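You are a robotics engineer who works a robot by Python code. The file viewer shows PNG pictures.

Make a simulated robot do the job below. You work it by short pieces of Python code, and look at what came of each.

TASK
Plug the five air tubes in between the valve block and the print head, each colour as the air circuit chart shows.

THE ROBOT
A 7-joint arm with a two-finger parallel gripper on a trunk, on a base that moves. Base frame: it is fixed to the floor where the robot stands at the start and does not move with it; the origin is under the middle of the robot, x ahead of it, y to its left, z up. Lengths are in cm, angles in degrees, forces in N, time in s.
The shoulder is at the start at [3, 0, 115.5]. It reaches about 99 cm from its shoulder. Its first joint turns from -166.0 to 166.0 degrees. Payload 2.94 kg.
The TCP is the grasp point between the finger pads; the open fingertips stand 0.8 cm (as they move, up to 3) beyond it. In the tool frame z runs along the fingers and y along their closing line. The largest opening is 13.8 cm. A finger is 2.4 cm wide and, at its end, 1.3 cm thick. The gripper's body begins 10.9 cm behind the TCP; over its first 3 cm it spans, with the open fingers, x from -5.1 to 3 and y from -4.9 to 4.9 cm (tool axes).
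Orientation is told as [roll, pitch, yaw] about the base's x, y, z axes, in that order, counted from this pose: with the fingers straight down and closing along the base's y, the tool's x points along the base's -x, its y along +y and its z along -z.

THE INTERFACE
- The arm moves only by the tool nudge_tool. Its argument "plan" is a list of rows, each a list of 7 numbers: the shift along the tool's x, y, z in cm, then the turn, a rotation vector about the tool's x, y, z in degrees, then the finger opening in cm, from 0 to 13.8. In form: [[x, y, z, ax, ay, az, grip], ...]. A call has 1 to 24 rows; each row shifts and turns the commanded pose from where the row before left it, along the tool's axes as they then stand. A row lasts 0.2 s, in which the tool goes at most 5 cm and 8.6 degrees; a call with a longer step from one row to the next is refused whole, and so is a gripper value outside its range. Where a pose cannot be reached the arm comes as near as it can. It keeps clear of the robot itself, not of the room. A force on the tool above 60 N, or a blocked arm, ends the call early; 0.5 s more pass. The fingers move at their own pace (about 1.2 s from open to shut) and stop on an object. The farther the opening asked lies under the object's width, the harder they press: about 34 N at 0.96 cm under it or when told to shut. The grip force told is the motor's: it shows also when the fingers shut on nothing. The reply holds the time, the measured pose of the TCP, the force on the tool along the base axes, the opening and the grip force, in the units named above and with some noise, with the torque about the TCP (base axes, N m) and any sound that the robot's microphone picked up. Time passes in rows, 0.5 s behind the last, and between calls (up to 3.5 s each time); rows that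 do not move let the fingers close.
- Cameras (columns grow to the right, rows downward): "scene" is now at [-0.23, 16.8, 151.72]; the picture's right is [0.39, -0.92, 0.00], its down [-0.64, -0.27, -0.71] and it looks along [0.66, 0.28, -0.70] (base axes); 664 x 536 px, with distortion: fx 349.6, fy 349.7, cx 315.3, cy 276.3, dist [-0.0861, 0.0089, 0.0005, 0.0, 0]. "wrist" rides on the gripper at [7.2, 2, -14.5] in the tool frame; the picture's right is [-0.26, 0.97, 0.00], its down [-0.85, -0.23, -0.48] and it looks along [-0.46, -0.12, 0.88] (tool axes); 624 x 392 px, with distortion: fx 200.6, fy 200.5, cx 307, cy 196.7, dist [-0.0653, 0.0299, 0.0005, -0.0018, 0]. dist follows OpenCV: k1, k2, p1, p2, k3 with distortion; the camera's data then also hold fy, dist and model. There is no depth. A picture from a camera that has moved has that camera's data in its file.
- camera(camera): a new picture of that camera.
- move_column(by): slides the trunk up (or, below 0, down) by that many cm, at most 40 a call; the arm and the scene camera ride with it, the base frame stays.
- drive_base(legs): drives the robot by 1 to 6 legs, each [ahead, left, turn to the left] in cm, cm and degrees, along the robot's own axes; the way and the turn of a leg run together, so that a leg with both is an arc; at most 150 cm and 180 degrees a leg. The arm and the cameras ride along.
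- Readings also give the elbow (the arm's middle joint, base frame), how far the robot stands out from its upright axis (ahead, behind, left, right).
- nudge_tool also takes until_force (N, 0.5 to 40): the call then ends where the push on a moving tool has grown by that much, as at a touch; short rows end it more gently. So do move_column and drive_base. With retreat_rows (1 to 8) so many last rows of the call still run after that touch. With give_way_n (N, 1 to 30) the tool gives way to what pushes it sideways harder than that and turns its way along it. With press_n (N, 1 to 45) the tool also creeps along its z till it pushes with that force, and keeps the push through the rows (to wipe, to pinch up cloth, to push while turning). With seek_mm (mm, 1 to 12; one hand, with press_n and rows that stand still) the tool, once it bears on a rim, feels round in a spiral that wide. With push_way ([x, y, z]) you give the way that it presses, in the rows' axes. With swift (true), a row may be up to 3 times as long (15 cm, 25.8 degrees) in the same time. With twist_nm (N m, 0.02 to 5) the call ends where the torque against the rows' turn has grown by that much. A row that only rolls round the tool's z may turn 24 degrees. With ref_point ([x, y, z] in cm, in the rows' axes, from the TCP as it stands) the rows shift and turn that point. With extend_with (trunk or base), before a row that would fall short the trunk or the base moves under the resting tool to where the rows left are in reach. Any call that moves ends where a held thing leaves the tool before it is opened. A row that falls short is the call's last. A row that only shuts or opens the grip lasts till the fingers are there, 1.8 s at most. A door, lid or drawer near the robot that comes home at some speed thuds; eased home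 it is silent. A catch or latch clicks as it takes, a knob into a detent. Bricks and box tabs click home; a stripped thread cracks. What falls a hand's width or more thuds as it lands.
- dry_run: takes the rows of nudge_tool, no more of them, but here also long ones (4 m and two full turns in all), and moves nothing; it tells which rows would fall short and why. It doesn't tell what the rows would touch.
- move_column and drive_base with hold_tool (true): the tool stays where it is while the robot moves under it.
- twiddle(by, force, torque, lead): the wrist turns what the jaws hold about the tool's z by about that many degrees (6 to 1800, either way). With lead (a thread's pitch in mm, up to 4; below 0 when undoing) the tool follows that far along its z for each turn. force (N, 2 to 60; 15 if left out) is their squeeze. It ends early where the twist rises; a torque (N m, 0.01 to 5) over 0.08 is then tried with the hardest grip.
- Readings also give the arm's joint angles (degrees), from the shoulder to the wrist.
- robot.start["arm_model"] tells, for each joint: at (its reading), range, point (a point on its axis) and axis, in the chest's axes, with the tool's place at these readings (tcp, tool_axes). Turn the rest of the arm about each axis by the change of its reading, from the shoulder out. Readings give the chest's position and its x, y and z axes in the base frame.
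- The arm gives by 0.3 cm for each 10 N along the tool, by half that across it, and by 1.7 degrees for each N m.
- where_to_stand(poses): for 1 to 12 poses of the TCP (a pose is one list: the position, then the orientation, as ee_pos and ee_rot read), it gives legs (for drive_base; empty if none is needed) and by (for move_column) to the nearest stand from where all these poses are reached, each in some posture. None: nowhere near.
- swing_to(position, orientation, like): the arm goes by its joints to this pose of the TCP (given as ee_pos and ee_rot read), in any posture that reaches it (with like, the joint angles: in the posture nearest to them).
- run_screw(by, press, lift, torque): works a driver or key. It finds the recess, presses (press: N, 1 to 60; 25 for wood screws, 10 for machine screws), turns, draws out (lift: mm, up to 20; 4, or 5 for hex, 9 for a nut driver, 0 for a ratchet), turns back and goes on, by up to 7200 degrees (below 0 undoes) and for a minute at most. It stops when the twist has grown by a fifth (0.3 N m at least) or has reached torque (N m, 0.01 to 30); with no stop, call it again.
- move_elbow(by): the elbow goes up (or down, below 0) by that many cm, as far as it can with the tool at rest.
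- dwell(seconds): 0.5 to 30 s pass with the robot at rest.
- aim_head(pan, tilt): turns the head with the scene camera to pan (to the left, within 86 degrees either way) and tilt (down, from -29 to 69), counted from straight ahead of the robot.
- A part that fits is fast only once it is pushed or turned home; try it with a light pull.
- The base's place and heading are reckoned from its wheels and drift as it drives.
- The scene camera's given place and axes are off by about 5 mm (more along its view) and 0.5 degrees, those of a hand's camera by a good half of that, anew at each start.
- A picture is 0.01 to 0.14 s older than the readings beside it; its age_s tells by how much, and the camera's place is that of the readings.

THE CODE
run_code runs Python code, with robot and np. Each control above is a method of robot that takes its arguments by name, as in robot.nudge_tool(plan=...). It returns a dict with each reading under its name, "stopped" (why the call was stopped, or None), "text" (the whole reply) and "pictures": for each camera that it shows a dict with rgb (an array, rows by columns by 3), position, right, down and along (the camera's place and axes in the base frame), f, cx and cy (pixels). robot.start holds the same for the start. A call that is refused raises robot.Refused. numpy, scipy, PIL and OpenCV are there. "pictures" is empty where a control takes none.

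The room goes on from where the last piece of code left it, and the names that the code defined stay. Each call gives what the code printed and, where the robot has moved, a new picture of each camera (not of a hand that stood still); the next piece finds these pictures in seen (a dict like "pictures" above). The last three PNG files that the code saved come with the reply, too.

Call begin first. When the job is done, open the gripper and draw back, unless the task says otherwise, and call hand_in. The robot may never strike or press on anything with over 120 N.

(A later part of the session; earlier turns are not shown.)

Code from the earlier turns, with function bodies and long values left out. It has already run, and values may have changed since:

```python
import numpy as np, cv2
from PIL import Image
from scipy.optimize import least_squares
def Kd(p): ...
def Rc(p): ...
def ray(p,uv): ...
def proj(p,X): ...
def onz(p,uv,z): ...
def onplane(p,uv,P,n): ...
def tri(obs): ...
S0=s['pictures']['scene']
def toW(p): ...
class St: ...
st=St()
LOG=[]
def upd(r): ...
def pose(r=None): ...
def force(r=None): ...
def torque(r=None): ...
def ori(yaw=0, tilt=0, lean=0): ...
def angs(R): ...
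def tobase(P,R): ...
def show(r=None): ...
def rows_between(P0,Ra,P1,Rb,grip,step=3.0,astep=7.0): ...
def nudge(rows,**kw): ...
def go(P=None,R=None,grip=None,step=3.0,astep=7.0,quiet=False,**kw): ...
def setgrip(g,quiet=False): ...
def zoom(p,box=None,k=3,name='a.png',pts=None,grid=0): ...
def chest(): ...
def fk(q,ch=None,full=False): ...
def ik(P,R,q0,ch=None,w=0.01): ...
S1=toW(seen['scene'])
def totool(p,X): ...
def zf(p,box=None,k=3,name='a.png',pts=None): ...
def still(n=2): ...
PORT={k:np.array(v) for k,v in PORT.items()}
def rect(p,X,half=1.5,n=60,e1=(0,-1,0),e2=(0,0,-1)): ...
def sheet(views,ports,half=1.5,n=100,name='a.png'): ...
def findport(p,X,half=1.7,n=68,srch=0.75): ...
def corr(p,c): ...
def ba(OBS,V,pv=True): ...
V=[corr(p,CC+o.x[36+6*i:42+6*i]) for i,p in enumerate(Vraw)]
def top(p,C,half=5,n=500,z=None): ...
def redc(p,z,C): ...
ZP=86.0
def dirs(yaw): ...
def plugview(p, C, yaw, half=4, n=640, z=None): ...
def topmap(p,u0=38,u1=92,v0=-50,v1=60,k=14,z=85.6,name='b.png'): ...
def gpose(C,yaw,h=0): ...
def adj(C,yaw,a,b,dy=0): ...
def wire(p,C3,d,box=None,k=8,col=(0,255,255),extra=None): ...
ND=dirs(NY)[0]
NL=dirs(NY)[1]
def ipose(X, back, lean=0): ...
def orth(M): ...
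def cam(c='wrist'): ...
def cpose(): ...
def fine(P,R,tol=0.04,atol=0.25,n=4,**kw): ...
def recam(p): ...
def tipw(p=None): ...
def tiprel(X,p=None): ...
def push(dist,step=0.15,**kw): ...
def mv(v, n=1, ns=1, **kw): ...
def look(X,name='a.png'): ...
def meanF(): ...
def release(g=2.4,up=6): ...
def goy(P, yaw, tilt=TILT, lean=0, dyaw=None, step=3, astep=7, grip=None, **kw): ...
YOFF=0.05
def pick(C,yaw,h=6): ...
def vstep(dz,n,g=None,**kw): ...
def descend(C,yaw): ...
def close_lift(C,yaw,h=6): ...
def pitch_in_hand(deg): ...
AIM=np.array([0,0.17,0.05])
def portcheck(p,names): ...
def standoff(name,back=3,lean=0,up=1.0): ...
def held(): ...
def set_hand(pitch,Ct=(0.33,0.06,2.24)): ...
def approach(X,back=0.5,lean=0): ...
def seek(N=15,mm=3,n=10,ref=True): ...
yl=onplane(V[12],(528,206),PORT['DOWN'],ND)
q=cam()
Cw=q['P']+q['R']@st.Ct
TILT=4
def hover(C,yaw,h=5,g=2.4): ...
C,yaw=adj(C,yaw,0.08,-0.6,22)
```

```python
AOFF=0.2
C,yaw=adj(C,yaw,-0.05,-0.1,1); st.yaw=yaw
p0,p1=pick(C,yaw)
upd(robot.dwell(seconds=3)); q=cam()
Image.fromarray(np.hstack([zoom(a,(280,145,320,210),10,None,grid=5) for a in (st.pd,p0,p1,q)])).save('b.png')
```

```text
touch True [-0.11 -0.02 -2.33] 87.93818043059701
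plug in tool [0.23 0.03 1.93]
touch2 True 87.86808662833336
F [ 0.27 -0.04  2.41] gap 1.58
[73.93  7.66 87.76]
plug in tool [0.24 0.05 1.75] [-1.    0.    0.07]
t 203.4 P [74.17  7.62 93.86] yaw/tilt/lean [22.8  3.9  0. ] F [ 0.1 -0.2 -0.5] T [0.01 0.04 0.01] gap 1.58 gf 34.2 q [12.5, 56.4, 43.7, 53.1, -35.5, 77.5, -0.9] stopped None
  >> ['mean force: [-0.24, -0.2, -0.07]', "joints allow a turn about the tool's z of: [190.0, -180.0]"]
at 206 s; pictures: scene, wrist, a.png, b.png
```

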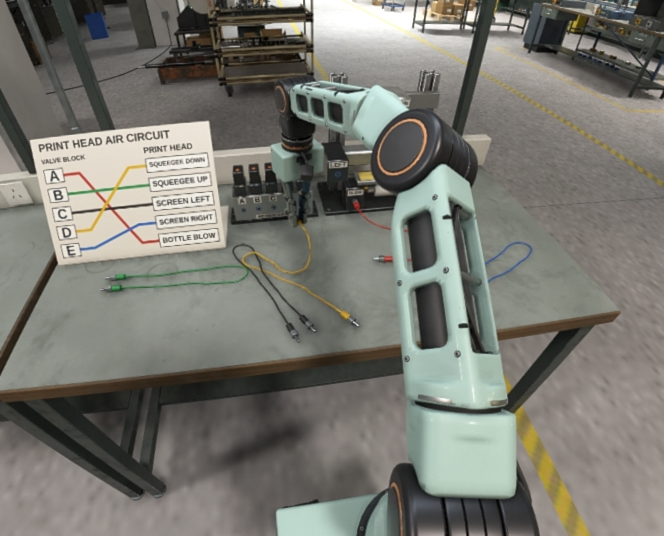

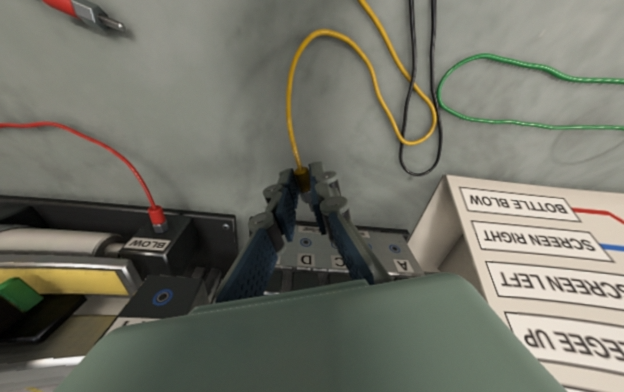

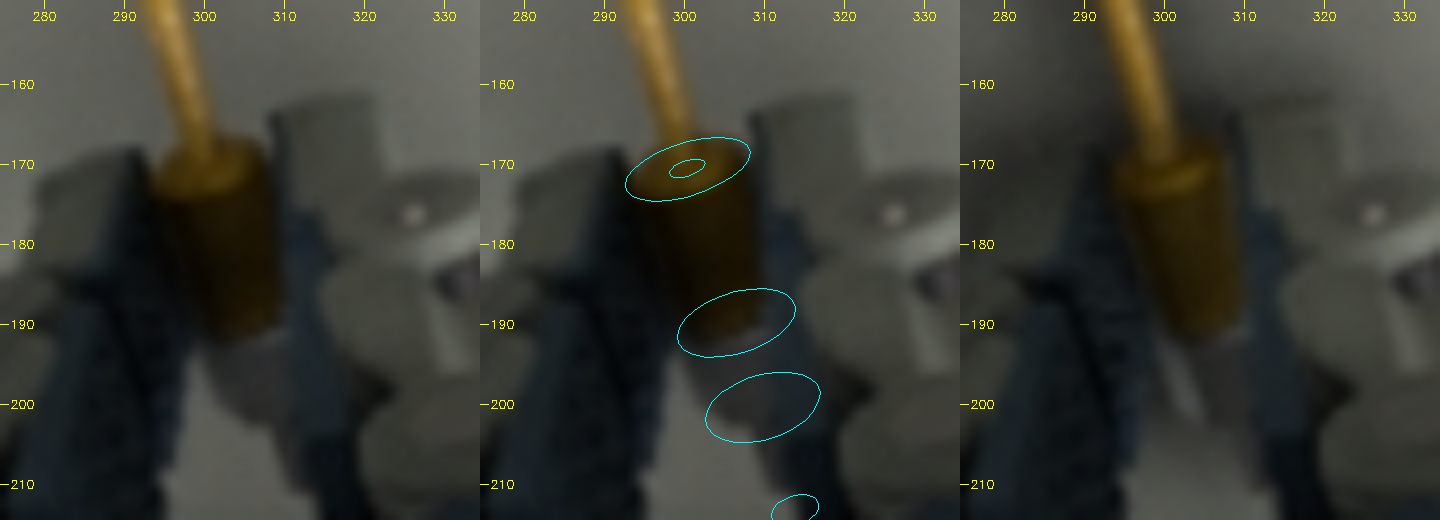

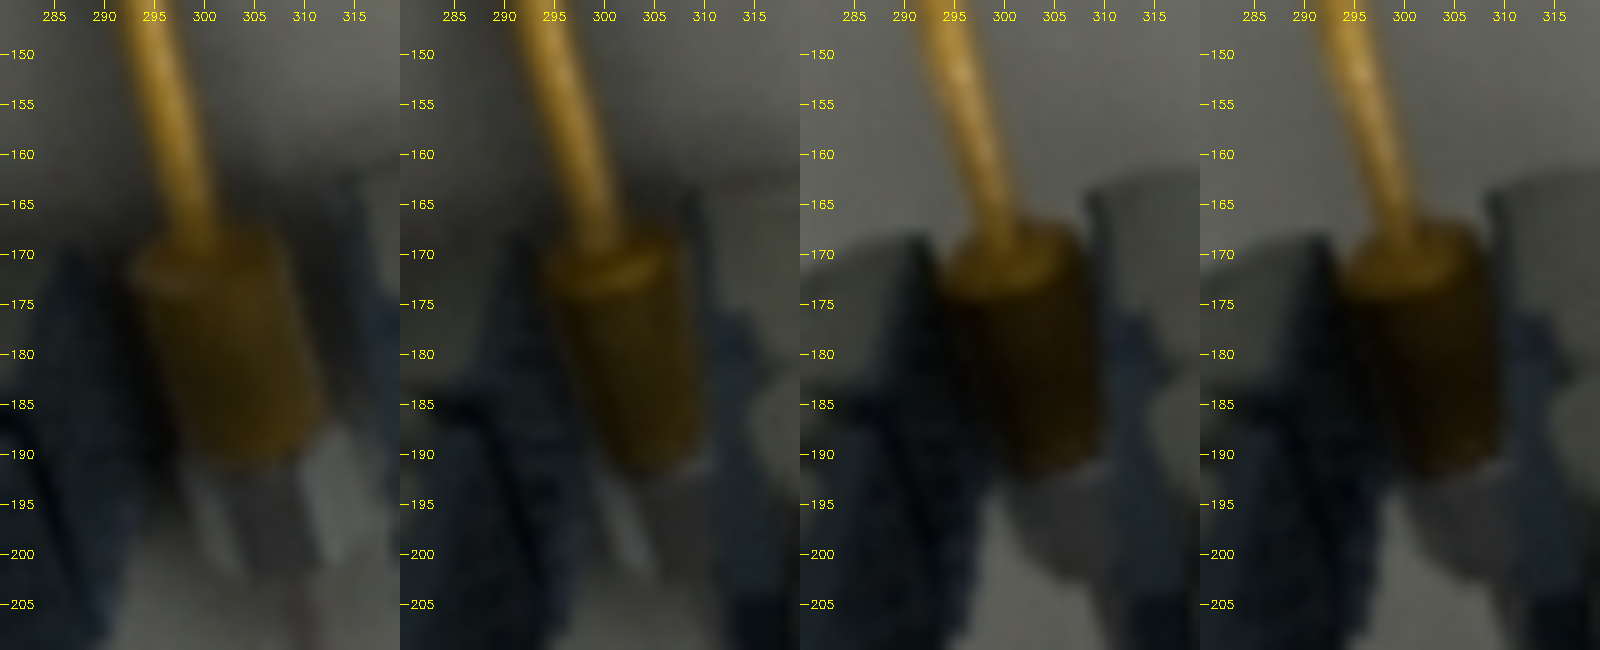

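```python
st.Ct=st.Ct+np.array([0.12,0,0])
def register(p,names=None,verbose=False):
    # shift of the camera (translation only) that brings the seen ports onto the map
    obs=[]
    for k in (names or [k for k in PORT if k not in DONE]):
        u=proj(p,PORT[k])
        if not(8<u[0]<616 and 8<u[1]<275): continue
        d=findport(p,PORT[k],srch=0.5)
        if d and d['q']<0.12 and d['blue']>6: obs.append((k,d['uv']))
    if not obs: return np.zeros(3),[]
    def f(t):
        q=dict(p); q['position']=p['position']+t
        return np.r_[np.ravel([(proj(q,PORT[k])-uv)/0.25 for k,uv in obs]),t/0.12]
    o=least_squares(f,np.zeros(3)); return o.x,[k for k,_ in obs]
DONE=['BLOW']
goy((75,9,94),0,4,step=1.5)
X=standoff('D',back=2.5)
cum=np.zeros(3)
for v in [(0,0,0),(.3,0,0),(.3,0,0),(.3,0,0),(0,.05,0),(0,-.05,0),(0,0,.05),(0,0,-.05),(.3,0,0),(.3,0,0)]:
    mv(v); cum+=v; q=cam(); t,ks=register(q); e=tiprel(X,q); 
    pe=pose(); e2=pe[0]+pe[1]@(st.Ct+3.8*st.dt)-X
    print('rep',e-cum,'reg',e+t-cum,'ee',e2-cum,ks)
q=look(X)
```

```text
t 210.6 P [78.04  9.17 91.11] yaw/tilt/lean [ 0.4  3.7 -0.2] F [0.8 0.6 0.7] T [-0.01  0.01  0.  ] gap 1.58 gf 33.8 q [2.1, 66.5, 36.3, 32.3, -34.2, 83.2, 16.5] stopped None
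  >> ['mean force: [0.22, -0.36, -0.33]', "joints allow a turn about the tool's z of: [160.0, -190.0]"]
rep [-2.61 -0.11  0.02] reg [-2.53 -0.08  0.01] ee [-2.59 -0.19 -0.08] ['A', 'B']
rep [-2.56 -0.04 -0.03] reg [-2.49  0.02 -0.01] ee [-2.46 -0.04 -0.02] ['A', 'B']
rep [-2.59 -0.1  -0.09] reg [-2.48 -0.07 -0.03] ee [-2.5  -0.23  0.1 ] ['A', 'B']
rep [-2.67 -0.12 -0.06] reg [-2.53 -0.    0.03] ee [-2.51 -0.01  0.08] ['A', 'B']
rep [-2.66 -0.19 -0.06] reg [-2.53 -0.08  0.02] ee [-2.5  -0.08  0.07] ['A', 'B']
rep [-2.66 -0.14 -0.06] reg [-2.53 -0.03  0.03] ee [-2.5  -0.03  0.07] ['A', 'B']
rep [-2.66 -0.14 -0.11] reg [-2.53 -0.03 -0.02] ee [-2.5  -0.03  0.02] ['A', 'B']
rep [-2.66 -0.14 -0.06] reg [-2.53 -0.02  0.02] ee [-2.49 -0.02  0.07] ['A', 'B']
rep [-2.46  0.02 -0.09] reg [-2.45  0.07 -0.08] ee [-2.59 -0.03 -0.01] ['A', 'B']
rep [-2.71  0.09  0.  ] reg [-2.68  0.04 -0.04] ee [-2.67  0.02 -0.1 ] ['A', 'B']
tip rel [-1.21  0.09  0.  ] [ 0.4   3.82 -0.26]
at 218 s; pictures: scene, wrist, a.png
```

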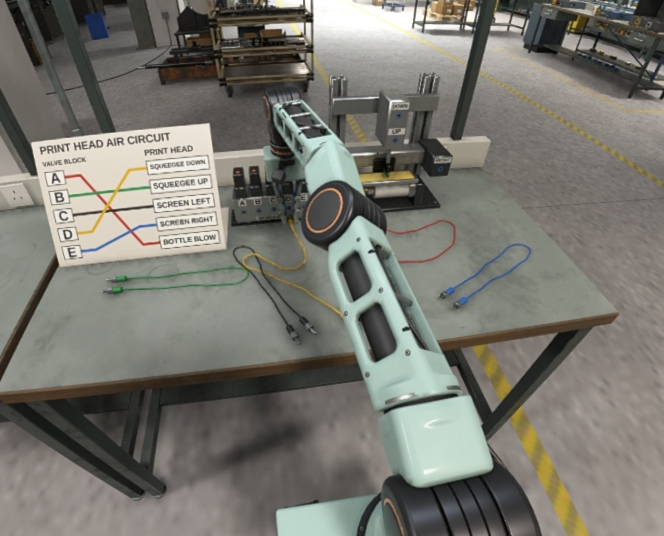

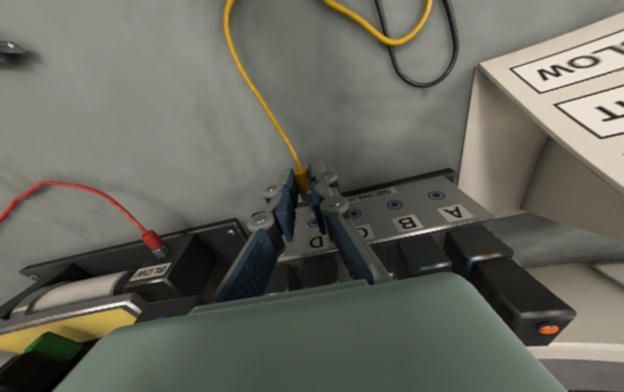

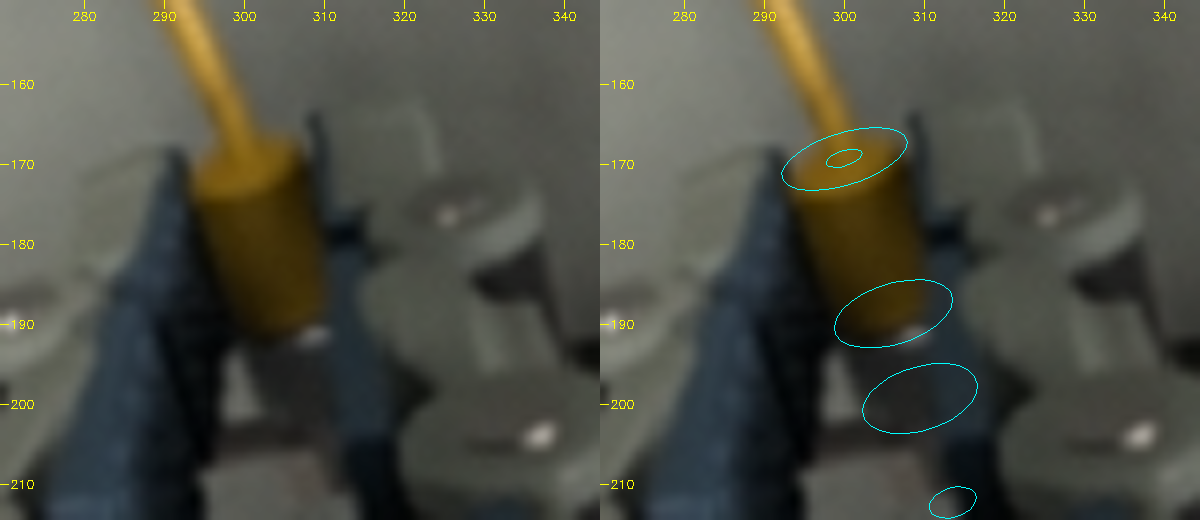

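```python
def err(X):
    q=cam(); t,ks=register(q); return tiprel(X,q)+t
def trim(X,back,tol=0.04):
    e=err(X)
    if abs(e[0]+back)>0.15:
        mv((-back-e[0],-e[1],-e[2]),n=max(1,int(abs(back+e[0])/0.4)),until_force=4); e=err(X)
    for i in range(6):
        m=np.hypot(e[1],e[2])
        if m<tol: break
        k=min(1,0.07/m); mv((0,-k*e[1],-k*e[2]),ns=0); e=err(X)
    print('trimmed',e); return e
def heard(n=1): return [x for l in LOG[-n:] for x in l['text'].split('\n') if 'heard' in x]
trim(X,0.45)
r=push(1.2,step=0.1,until_force=4); print(r['stopped'],force(),heard()); print(meanF(),err(X))
q=look(X)
```

```text
trimmed [-1.2  -0.04  0.05]
None [0.62 0.91 0.4 ] []
[-0.    0.01 -0.14] [-0.69 -0.12 -0.09]
tip rel [-0.73 -0.19 -0.12] [ 0.4   4.35 -0.12]
at 224 s; pictures: scene, wrist, a.png
```

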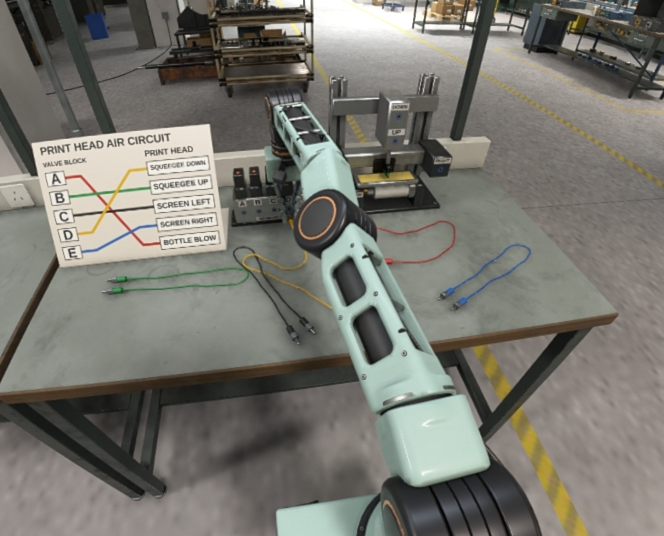

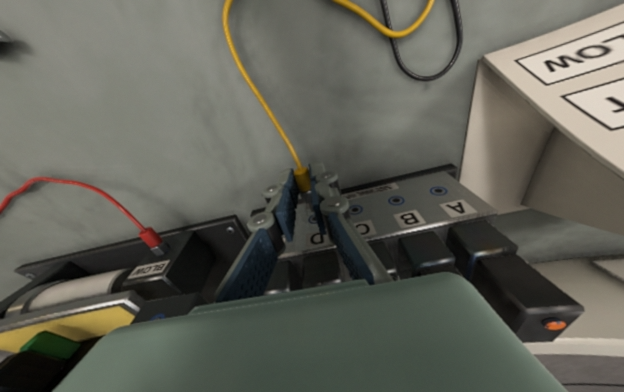

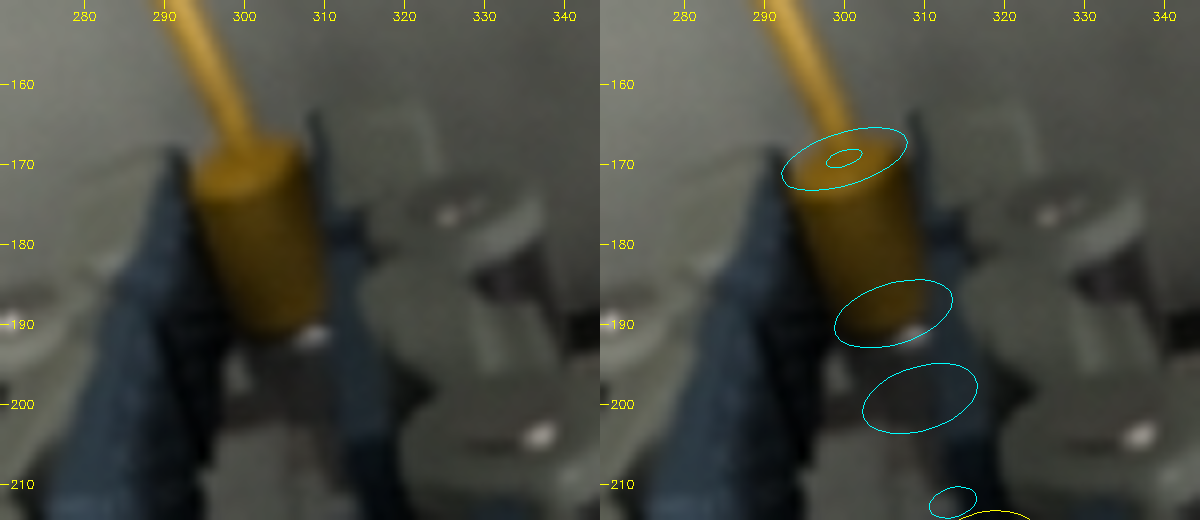

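```python
print(LOG[-8]['text'][-400:])
mv((-6,0,2),n=5); show()
r=upd(robot.drive_base(legs=[[6,0,0]],hold_tool=True)); print(r['text'])
r=upd(robot.move_column(by=4,hold_tool=True)); show(); held()
V2=[]
for P in [(73,9,94),(73,3,93),(72,-2,95)]:
    goy(P,0,20,step=1.5); still(); V2.append(cam())
for q in V2: print(register(q)); portcheck(q,[k for k in PORT if k not in DONE])
```

```text
les: [-1.3, 74.3, 45.6, 17.0, -44.7, 90.0, 13.3]
elbow: [33.52, 27.11, 113.46]
joints allow a turn about the tool's z of: [160.0, -190.0]
trunk travel left (down, up): [-28.2, 17.1]
robot x, y, heading: [4.07, 2.9, 34.9]
stands out: [78.7, 28.3, 28.3, 28.3]
chest position: [4.15, 2.88, 106.21]
chest axes: [[0.8216, 0.5701, 0.0], [-0.5701, 0.8216, 0.0], [0.0, 0.0, 1.0]]
head pan, tilt: [-8.1, 44.9]
t 226.0 P [73.91  9.21 93.06] yaw/tilt/lean [ 0.4  4.3 -0.1] F [0.5 0.5 0.2] T [-0.02 -0.02  0.01] gap 1.58 gf 33.9 q [13.9, 59.1, 52.4, 55.1, -45.4, 78.5, 27.4] stopped None
  >> ["joints allow a turn about the tool's z of: [160.0, -200.0]"]
time: 228.0
ee_pos: [55.77, 49.33, 93.09]
ee_rot: [-0.1, -4.3, 34.8]
wrist_force: [0.6, 0.2, -0.5]
torque: [0.0, 0.0, 0.01]
finger_gap: 1.58
gripper_force: 33.5
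joint angles: [21.4, 50.0, 53.8, 75.3, -42.6, 70.5, 33.6]
elbow: [39.15, 17.27, 127.24]
trunk travel left (down, up): [-27.9, 17.5]
robot x, y, heading: [9.12, 6.5, 34.5]
stands out: [67.2, 28.3, 28.3, 28.3]
chest position: [8.91, 6.3, 105.86]
chest axes: [[0.8218, 0.5698, -0.0001], [-0.5698, 0.8218, 0.0], [0.0001, 0.0, 1.0]]
head pan, tilt: [-8.1, 44.9]
t 229.3 P [73.92  9.19 93.06] yaw/tilt/lean [ 0.4  4.3 -0.1] F [ 0.6  0.1 -0.9] T [0.01 0.02 0.01] gap 1.58 gf 33.8 q [21.1, 52.4, 52.1, 77.7, -44.4, 66.3, 35.1] stopped None
(array([0.  , 0.12, 0.06]), ['A', 'B'])
A [ 0.   -0.12 -0.05] 0.04; B [ 0.   -0.12 -0.06] 0.04; RIGHT [ 0.   -0.38 -0.2 ] 0.19; 
(array([ 0.05, -0.02, -0.01]), ['A', 'B', 'C', 'D'])
A [ 0.    0.06 -0.02] 0.05; B [ 0.    0.05 -0.03] 0.03; C [ 0.    0.03 -0.04] 0.04; D [ 0.    0.02 -0.03] 0.02; RIGHT [ 0.   -0.15 -0.08] 0.16; 
(array([0.1 , 0.05, 0.01]), ['A', 'B', 'C', 'D', 'E'])
A [ 0.    0.04 -0.08] 0.07; B [ 0.    0.04 -0.09] 0.03; C [ 0.    0.02 -0.09] 0.05; D [ 0.   -0.03 -0.09] 0.04; E [ 0.   -0.04 -0.09] 0.03; RIGHT [ 0.   -0.26 -0.08] 0.1;
at 234 s; pictures: scene, wrist
```

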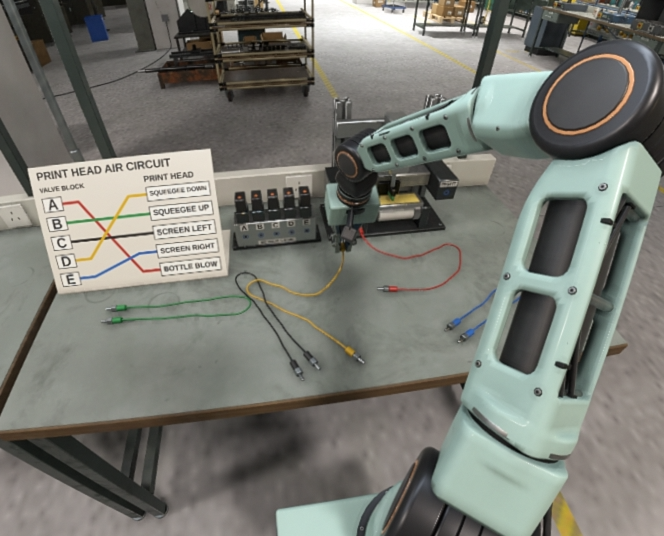

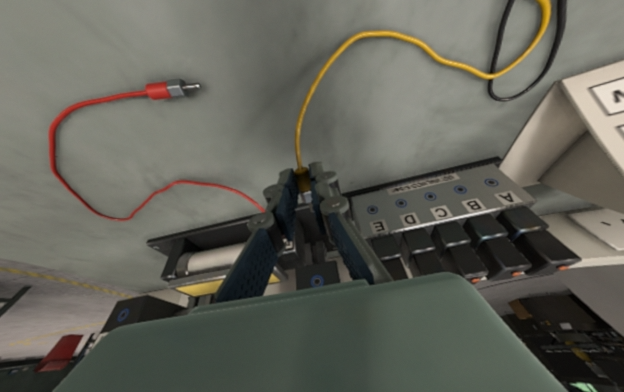

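```python
X=standoff('D',back=2.5); held()
trim(X,0.5)
r=push(1.2,step=0.1,until_force=4); print(r['stopped'],force(),heard()); print(meanF(),err(X))
def look(X,name='a.png'):
    q=cam(); t,ks=register(q); q['position']=q['position']+t; q['P']=q['P']+t
    print('tip rel',tiprel(X,q),angs(q['R']),ks)
    Image.fromarray(wire(q,q['P']+q['R']@st.Ct,q['R']@st.dt,box=(275,158,335,228),extra=X-AIM)).save(name); return q
q=look(X)
```

```text
t 237.8 P [78.22  9.24 91.15] yaw/tilt/lean [0.4 3.9 0.1] F [ 0.5  0.4 -1.3] T [ 0.   -0.05  0.05] gap 1.58 gf 34.3 q [16.0, 60.0, 50.3, 64.4, -45.9, 70.3, 30.8] stopped None
  >> ['mean force: [0.15, 0.33, 0.08]', "joints allow a turn about the tool's z of: [180.0, -210.0]"]
trimmed [-0.49  0.01 -0.02]
stopped in row 7: the force on the tool changed by as much as was asked; the commanded pose now lies on the row's line, as far along as the tool got [-0.33  0.23 -0.2 ] []
[-0.32 -0.16  0.03] [-0.15 -0.12  0.06]
tip rel [-0.15 -0.12  0.06] [0.46 4.02 0.09] ['A', 'B']
at 243 s; pictures: scene, wrist, a.png
```

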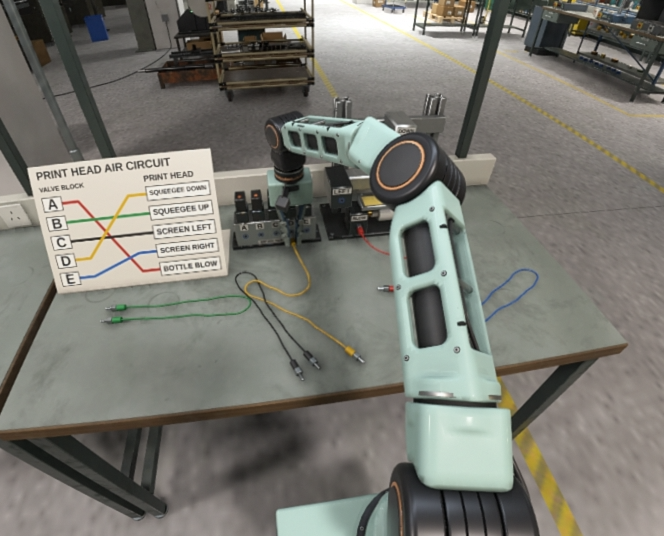

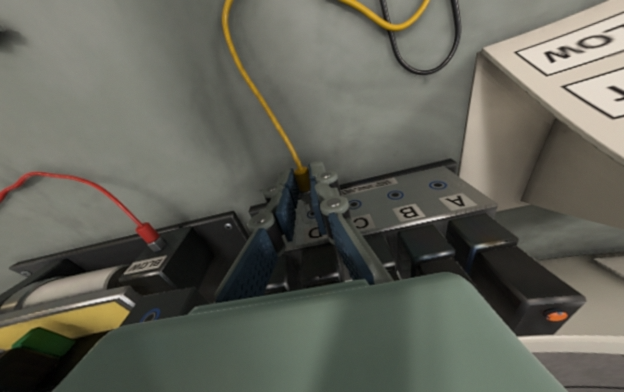

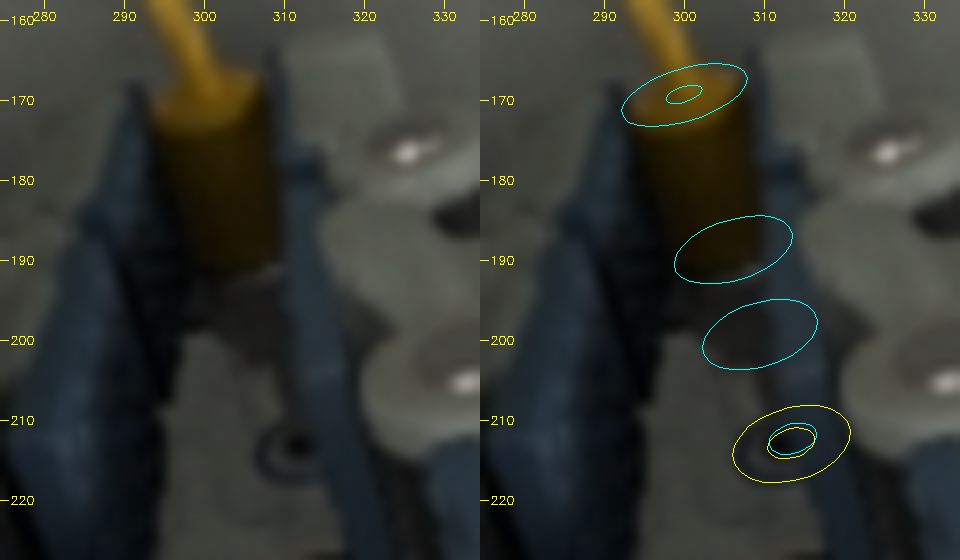

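```python
r=seek(15,2); q=look(X)
```

```text
t 249.7 P [81.36  9.15 91.53] yaw/tilt/lean [ 0.7  2.8 -0.2] F [-3.9 -0.1  2. ] T [-0.01  0.02  0.01] gap 1.58 gf 33.7 q [10.6, 65.1, 48.1, 49.7, -44.8, 76.7, 24.7] stopped stopped in row 10: it sank and bears again, or is held from two sides; the commanded pose is now the measured one
  >> ['mean force: [-5.97, -4.75, -0.09]', "joints allow a turn about the tool's z of: [160.0, -200.0]", 'the tool went since the first touch: [0.75, 0.47, 0.17]', 'stopped in row 10: it sank and bears again, or is held from two sides; the commanded pose is now the measured one']
tip rel [ 0.7  -0.16  0.23] [ 0.66  2.81 -0.22] ['A', 'B']
at 250 s; pictures: scene, wrist, a.png
```

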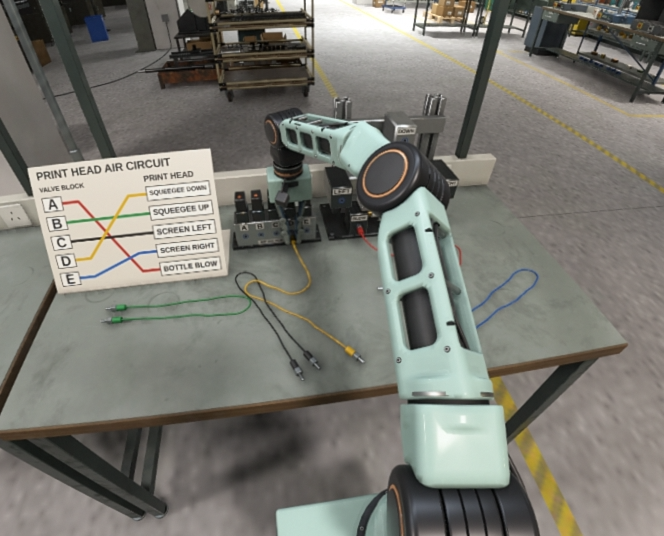

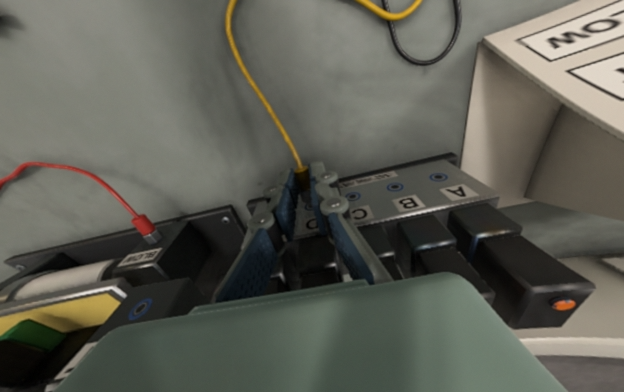

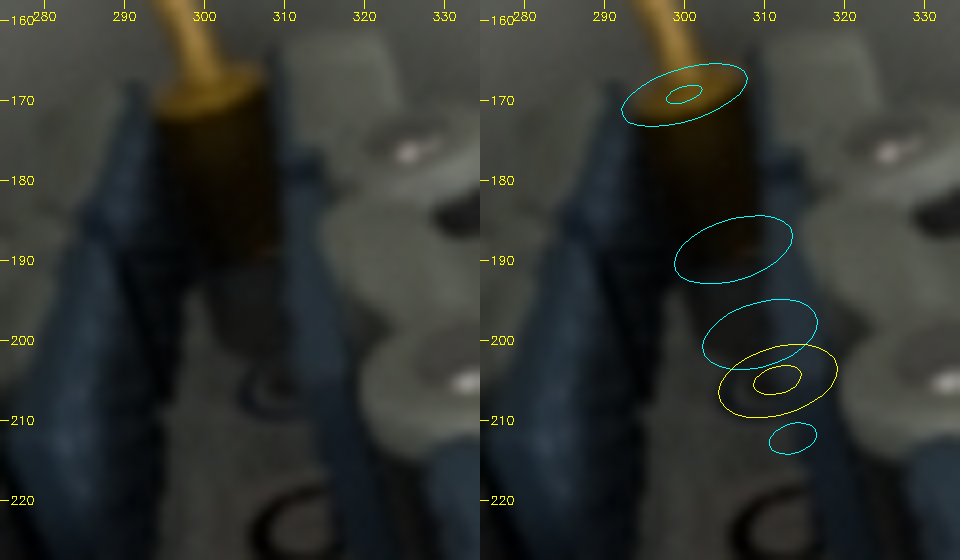

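```python
print(meanF(),torque(),st.r['finger_gap'])
q=cam(); z=zoom(q,(280,150,330,225),12,None,grid=5); z=(255*(z/255.)**0.55).astype(np.uint8)
z1=zoom(p1,(280,150,330,225),12,None,grid=5); z1=(255*(z1/255.)**0.55).astype(np.uint8)
sc=cam('scene'); c=proj(sc,PORT['D']); z2=zoom(sc,(int(c[0])-25,int(c[1])-40,int(c[0])+25,int(c[1])+35),12,None)
Image.fromarray(np.hstack([z1,z,z2])).save('a.png')
```

```text
[-2.68 -0.28  1.99] [ 0.    0.02 -0.02] 1.58
at 250 s; pictures: scene, wrist, a.png
```

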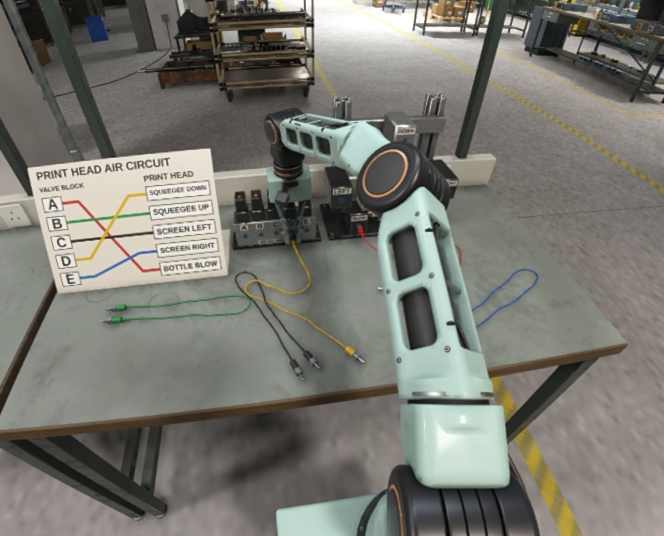

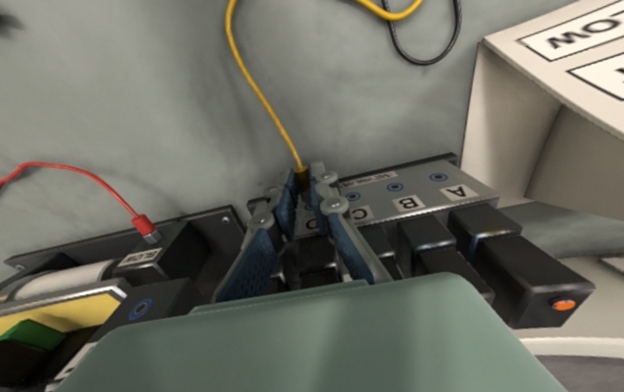

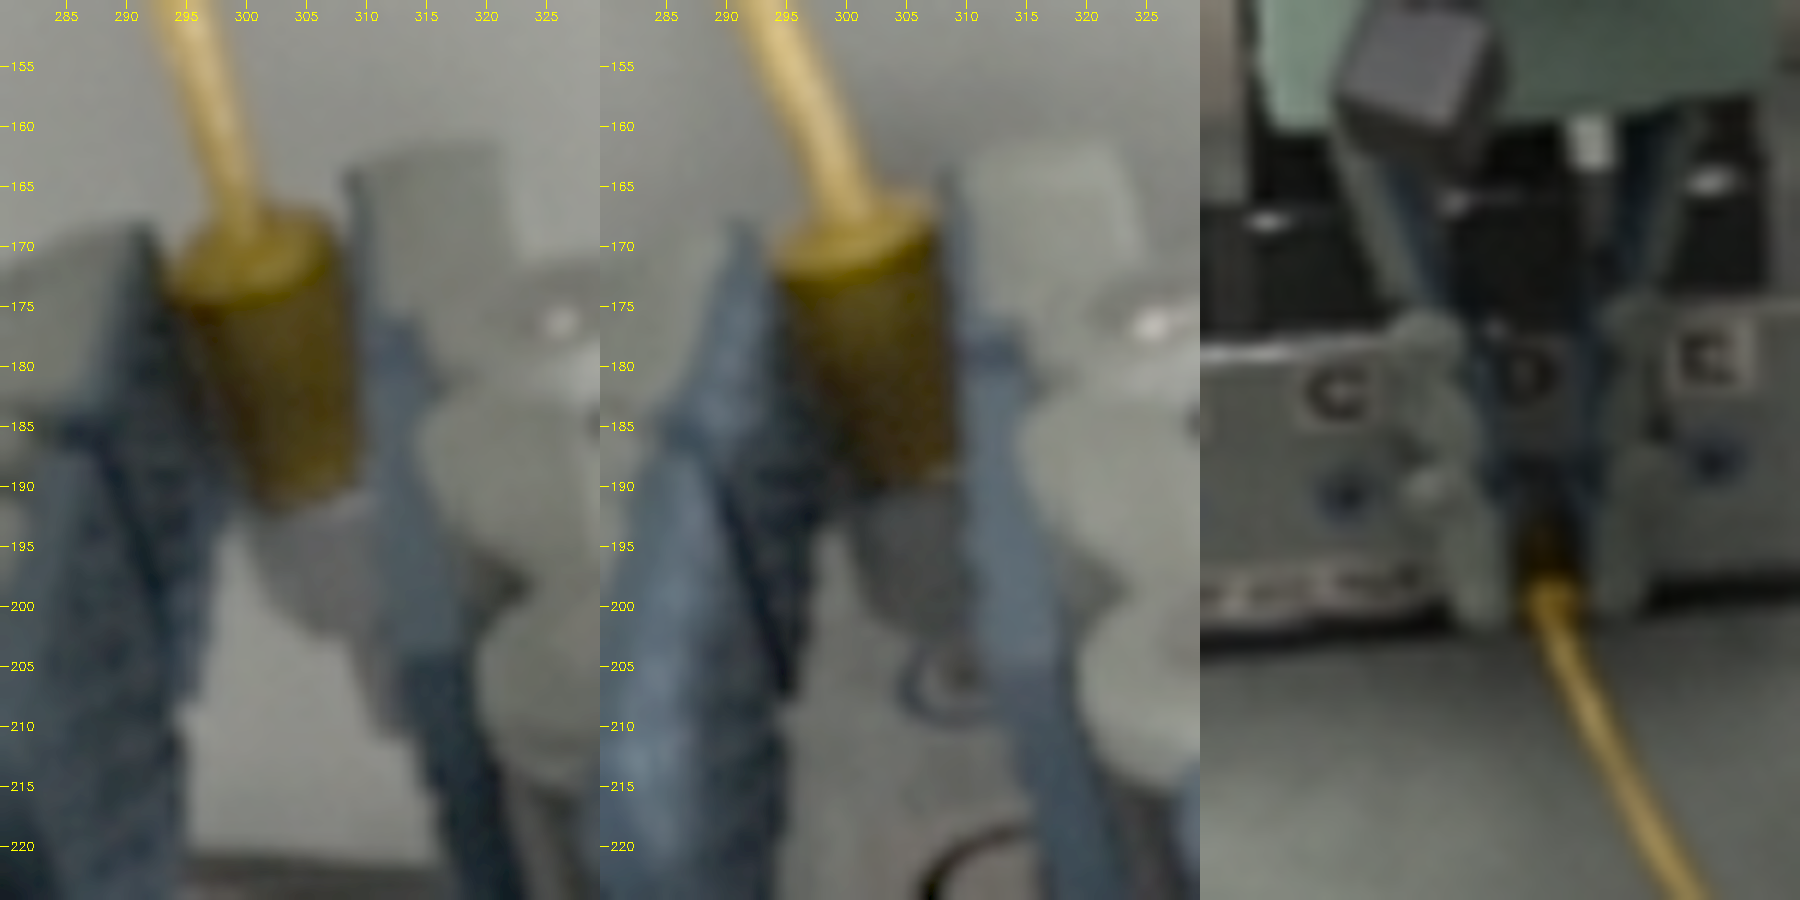

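```python
def drive_home(X,Fmax=22,n=25,step=0.12):
    for i in range(n):
        F=st.F if i else meanF()
        mv((step,np.clip(0.012*F[1],-.05,.05),np.clip(0.012*F[2],-.05,.05)),ns=0); h=heard()
        st.F=F=meanF(); h+=heard(); print(F,err(X),h)
        if h or F[0]<-Fmax: break
    return h
drive_home(X); q=look(X)
```

```text
[-5.47  0.06  1.53] [ 0.7  -0.16  0.24] []
[-5.41 -0.29  1.95] [ 0.69 -0.16  0.25] []
[-9.9  -1.7   1.78] [ 0.69 -0.18  0.27] []
[-11.2   -0.44   2.35] [ 0.77 -0.14  0.19] []
[-13.38  -1.26   0.79] [ 0.74 -0.16  0.26] []
[-15.35  -1.59   1.71] [ 0.83 -0.14  0.21] []
[-15.69  -0.27   1.14] [ 0.87 -0.14  0.22] []
[-17.38  -1.19   0.99] [ 0.89 -0.16  0.28] []
[-18.74  -0.45   1.7 ] [ 0.95 -0.16  0.28] []
[-13.74   0.89   1.95] [ 1.36 -0.12  0.36] ['heard: snap']
tip rel [ 1.36 -0.12  0.35] [ 0.76  1.91 -0.04] ['A', 'B']
at 262 s; pictures: scene, wrist, a.png
```

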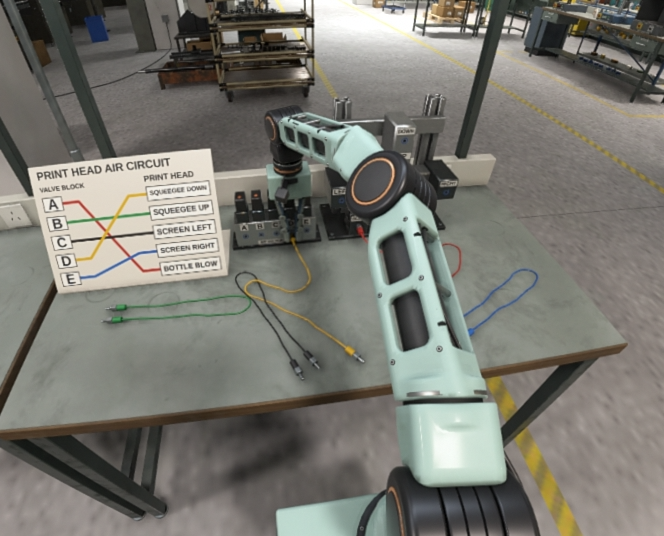

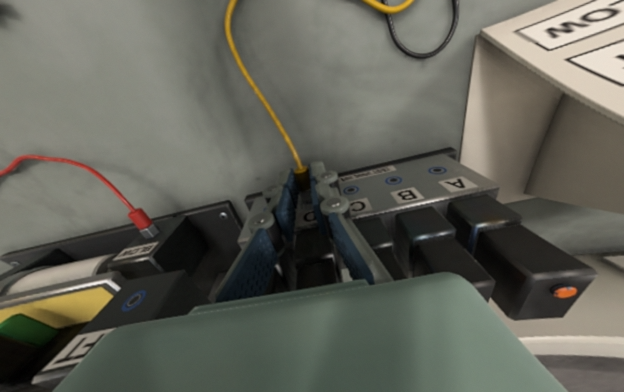

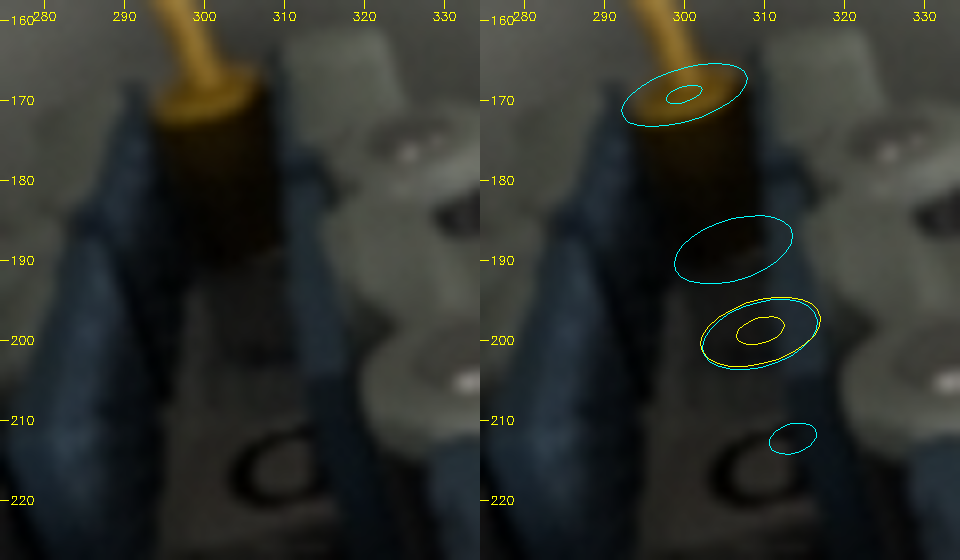

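```python
def pulltest(X,Fp=4):
    F=meanF(); e0=err(X)
    if F[0]<-4: mv((0.035*(F[0]+1),0,0),n=2,ns=0)
    for i in range(10):
        F=meanF()
        if F[0]>Fp: break
        mv((-0.1,0,0),ns=0)
    e=err(X); print('pull',F,'depth',round(e0[0],2),'->',round(e[0],2),heard(8)); return F[0]>Fp and e[0]>e0[0]-0.3
ok=pulltest(X); print(ok)
if ok:
    DONE.append('D'); release(up=7)
    goy((66,8,103),0,5); p=cam(); topmap(p,u0=40,u1=86,v0=-30,v1=35,k=16,z=85.7)
```

```text
pull [4.93 2.38 1.82] depth 1.36 -> 1.38 []
True
relaxed [0.65 1.4  0.82]
t 274.4 P [81.55  9.11 98.63] yaw/tilt/lean [ 0.7  2.9 -0.1] F [ 0.5 -0.3  0.8] T [ 0.03 -0.01 -0.02] gap 2.39 gf 0.0 q [8.0, 61.8, 47.7, 41.7, -41.9, 85.0, 21.2] stopped None
  >> ["joints allow a turn about the tool's z of: [160.0, -200.0]"]
at 276 s; pictures: scene, wrist, b.png
```

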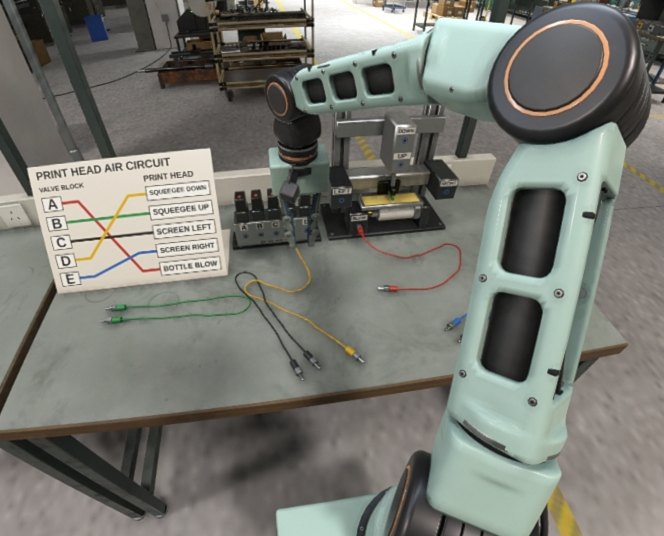

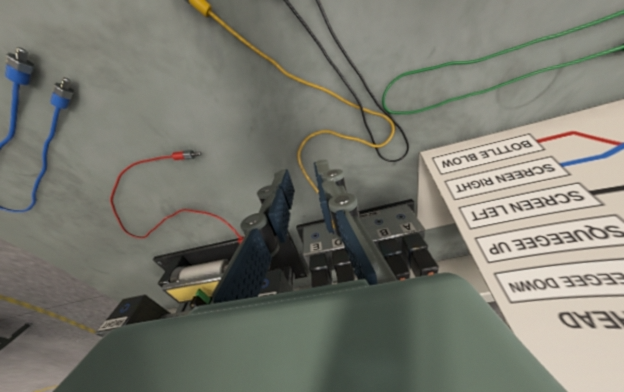

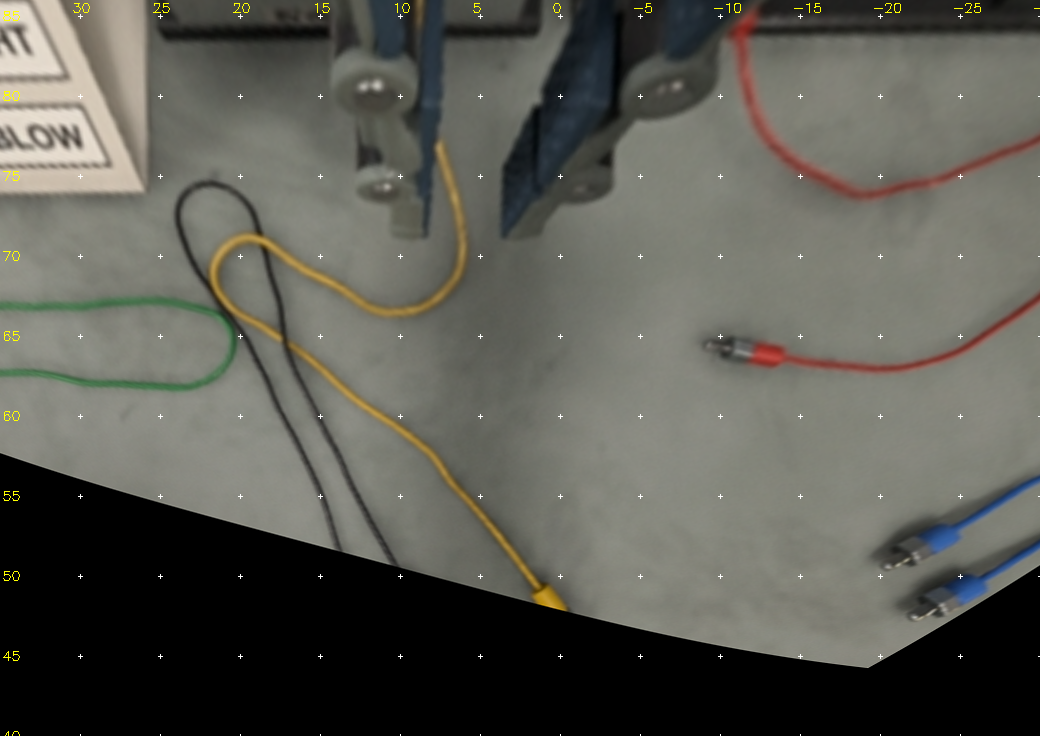

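```python
AIM=np.array([0,0.07,0.15])
C=np.array([47.0,12.0]); yaw=-160
print(goy(gpose(C,yaw,8)[0],yaw,TILT,dry=True))
goy(gpose(C,yaw,10)[0],yaw,TILT)
p=hover(C,yaw,h=7)
```

```text
every row is in reach
t 282.8 P [46.84 12.04 95.2 ] yaw/tilt/lean [-160.     3.9    0.2] F [-0.2  0.6  0.1] T [0.04 0.01 0.  ] gap 2.39 gf 0.1 q [-55.0, 12.1, -38.4, 124.9, 9.3, 49.8, 171.2] stopped None
  >> ['mean force: [0.24, 0.09, 0.1]', "joints allow a turn about the tool's z of: [0.0, -350.0]"]
at 283 s; pictures: scene, wrist, a.png
```

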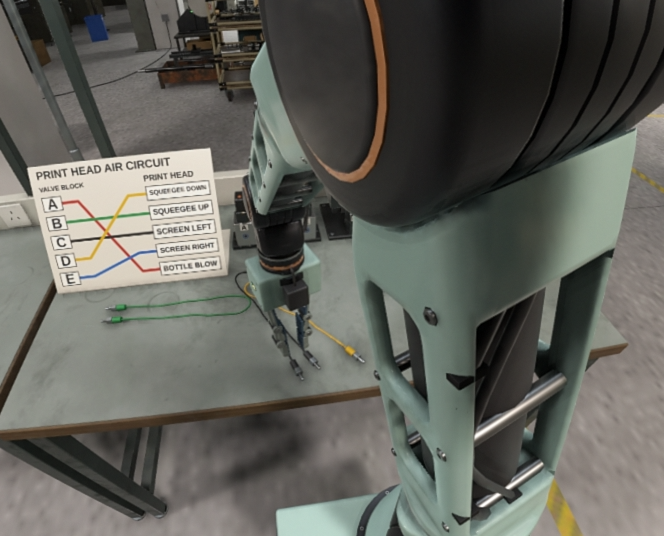

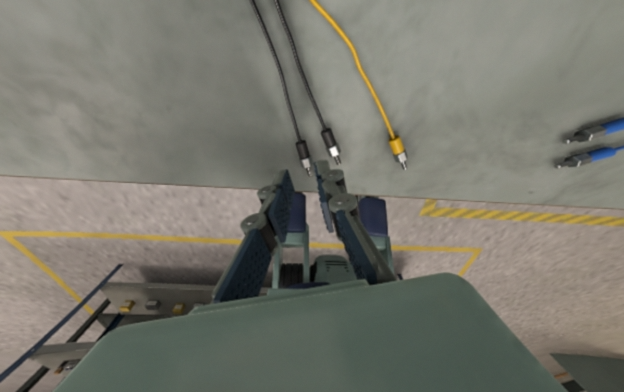

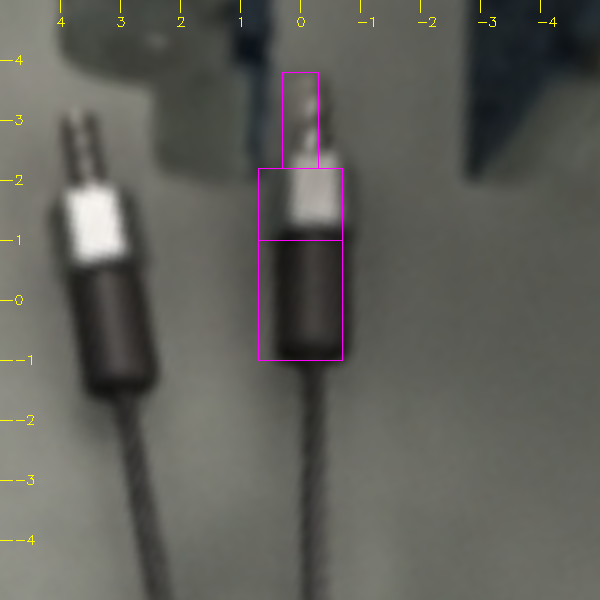

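```python
def gam(z,g=0.6): return (255*(z/255.)**g).astype(np.uint8)
def close_lift(C,yaw,h=6):
    d,l=dirs(yaw)
    setgrip(0.0,True); print('F',meanF(),'gap',st.r['finger_gap'])
    p0=cam(); P,R=p0['P'],p0['R']; print(P,angs(R))
    Ct=R.T@(np.array([C[0],C[1],ZP])-P); Ct[1]=YOFF; dt=R.T@d; dt[1]=0
    st.Ct,st.dt=Ct,dt/np.linalg.norm(dt); print('plug in tool',st.Ct,st.dt)
    vstep(0.5,2); vstep((h-1)/4,4); still(); show()
    p1=cam()
    Image.fromarray(gam(np.hstack([wire(p1,p1['P']+p1['R']@st.Ct,p1['R']@st.dt,box=(280,155,330,220)),zoom(p0,(280,155,330,220),8,None,grid=10)]))).save('a.png')
    return p0,p1
C,yaw=adj(C,yaw,0.0,-0.22,0.5); st.yaw=yaw
p0,p1=pick(C,yaw)
```

```text
touch True [-0.2  -0.12 -2.26] 88.0083906275138
plug in tool [0.57 0.   1.97]
touch2 True 87.90391794950668
F [0.11 0.32 0.1 ] gap 1.61
[46.6  12.23 87.89] [-159.71    4.03    0.03]
plug in tool [0.43 0.05 1.86] [-1.    0.    0.07]
t 292.6 P [46.49 12.16 94.05] yaw/tilt/lean [-159.6    4.     0.2] F [ 0.3  0.1 -0.9] T [ 0.03  0.01 -0.01] gap 1.61 gf 33.4 q [-54.5, 13.6, -37.7, 126.0, 10.6, 47.8, 169.9] stopped None
  >> ['mean force: [-0.56, -0.06, -0.49]', "joints allow a turn about the tool's z of: [50.0, -360.0]"]
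at 293 s; pictures: scene, wrist, a.png
```

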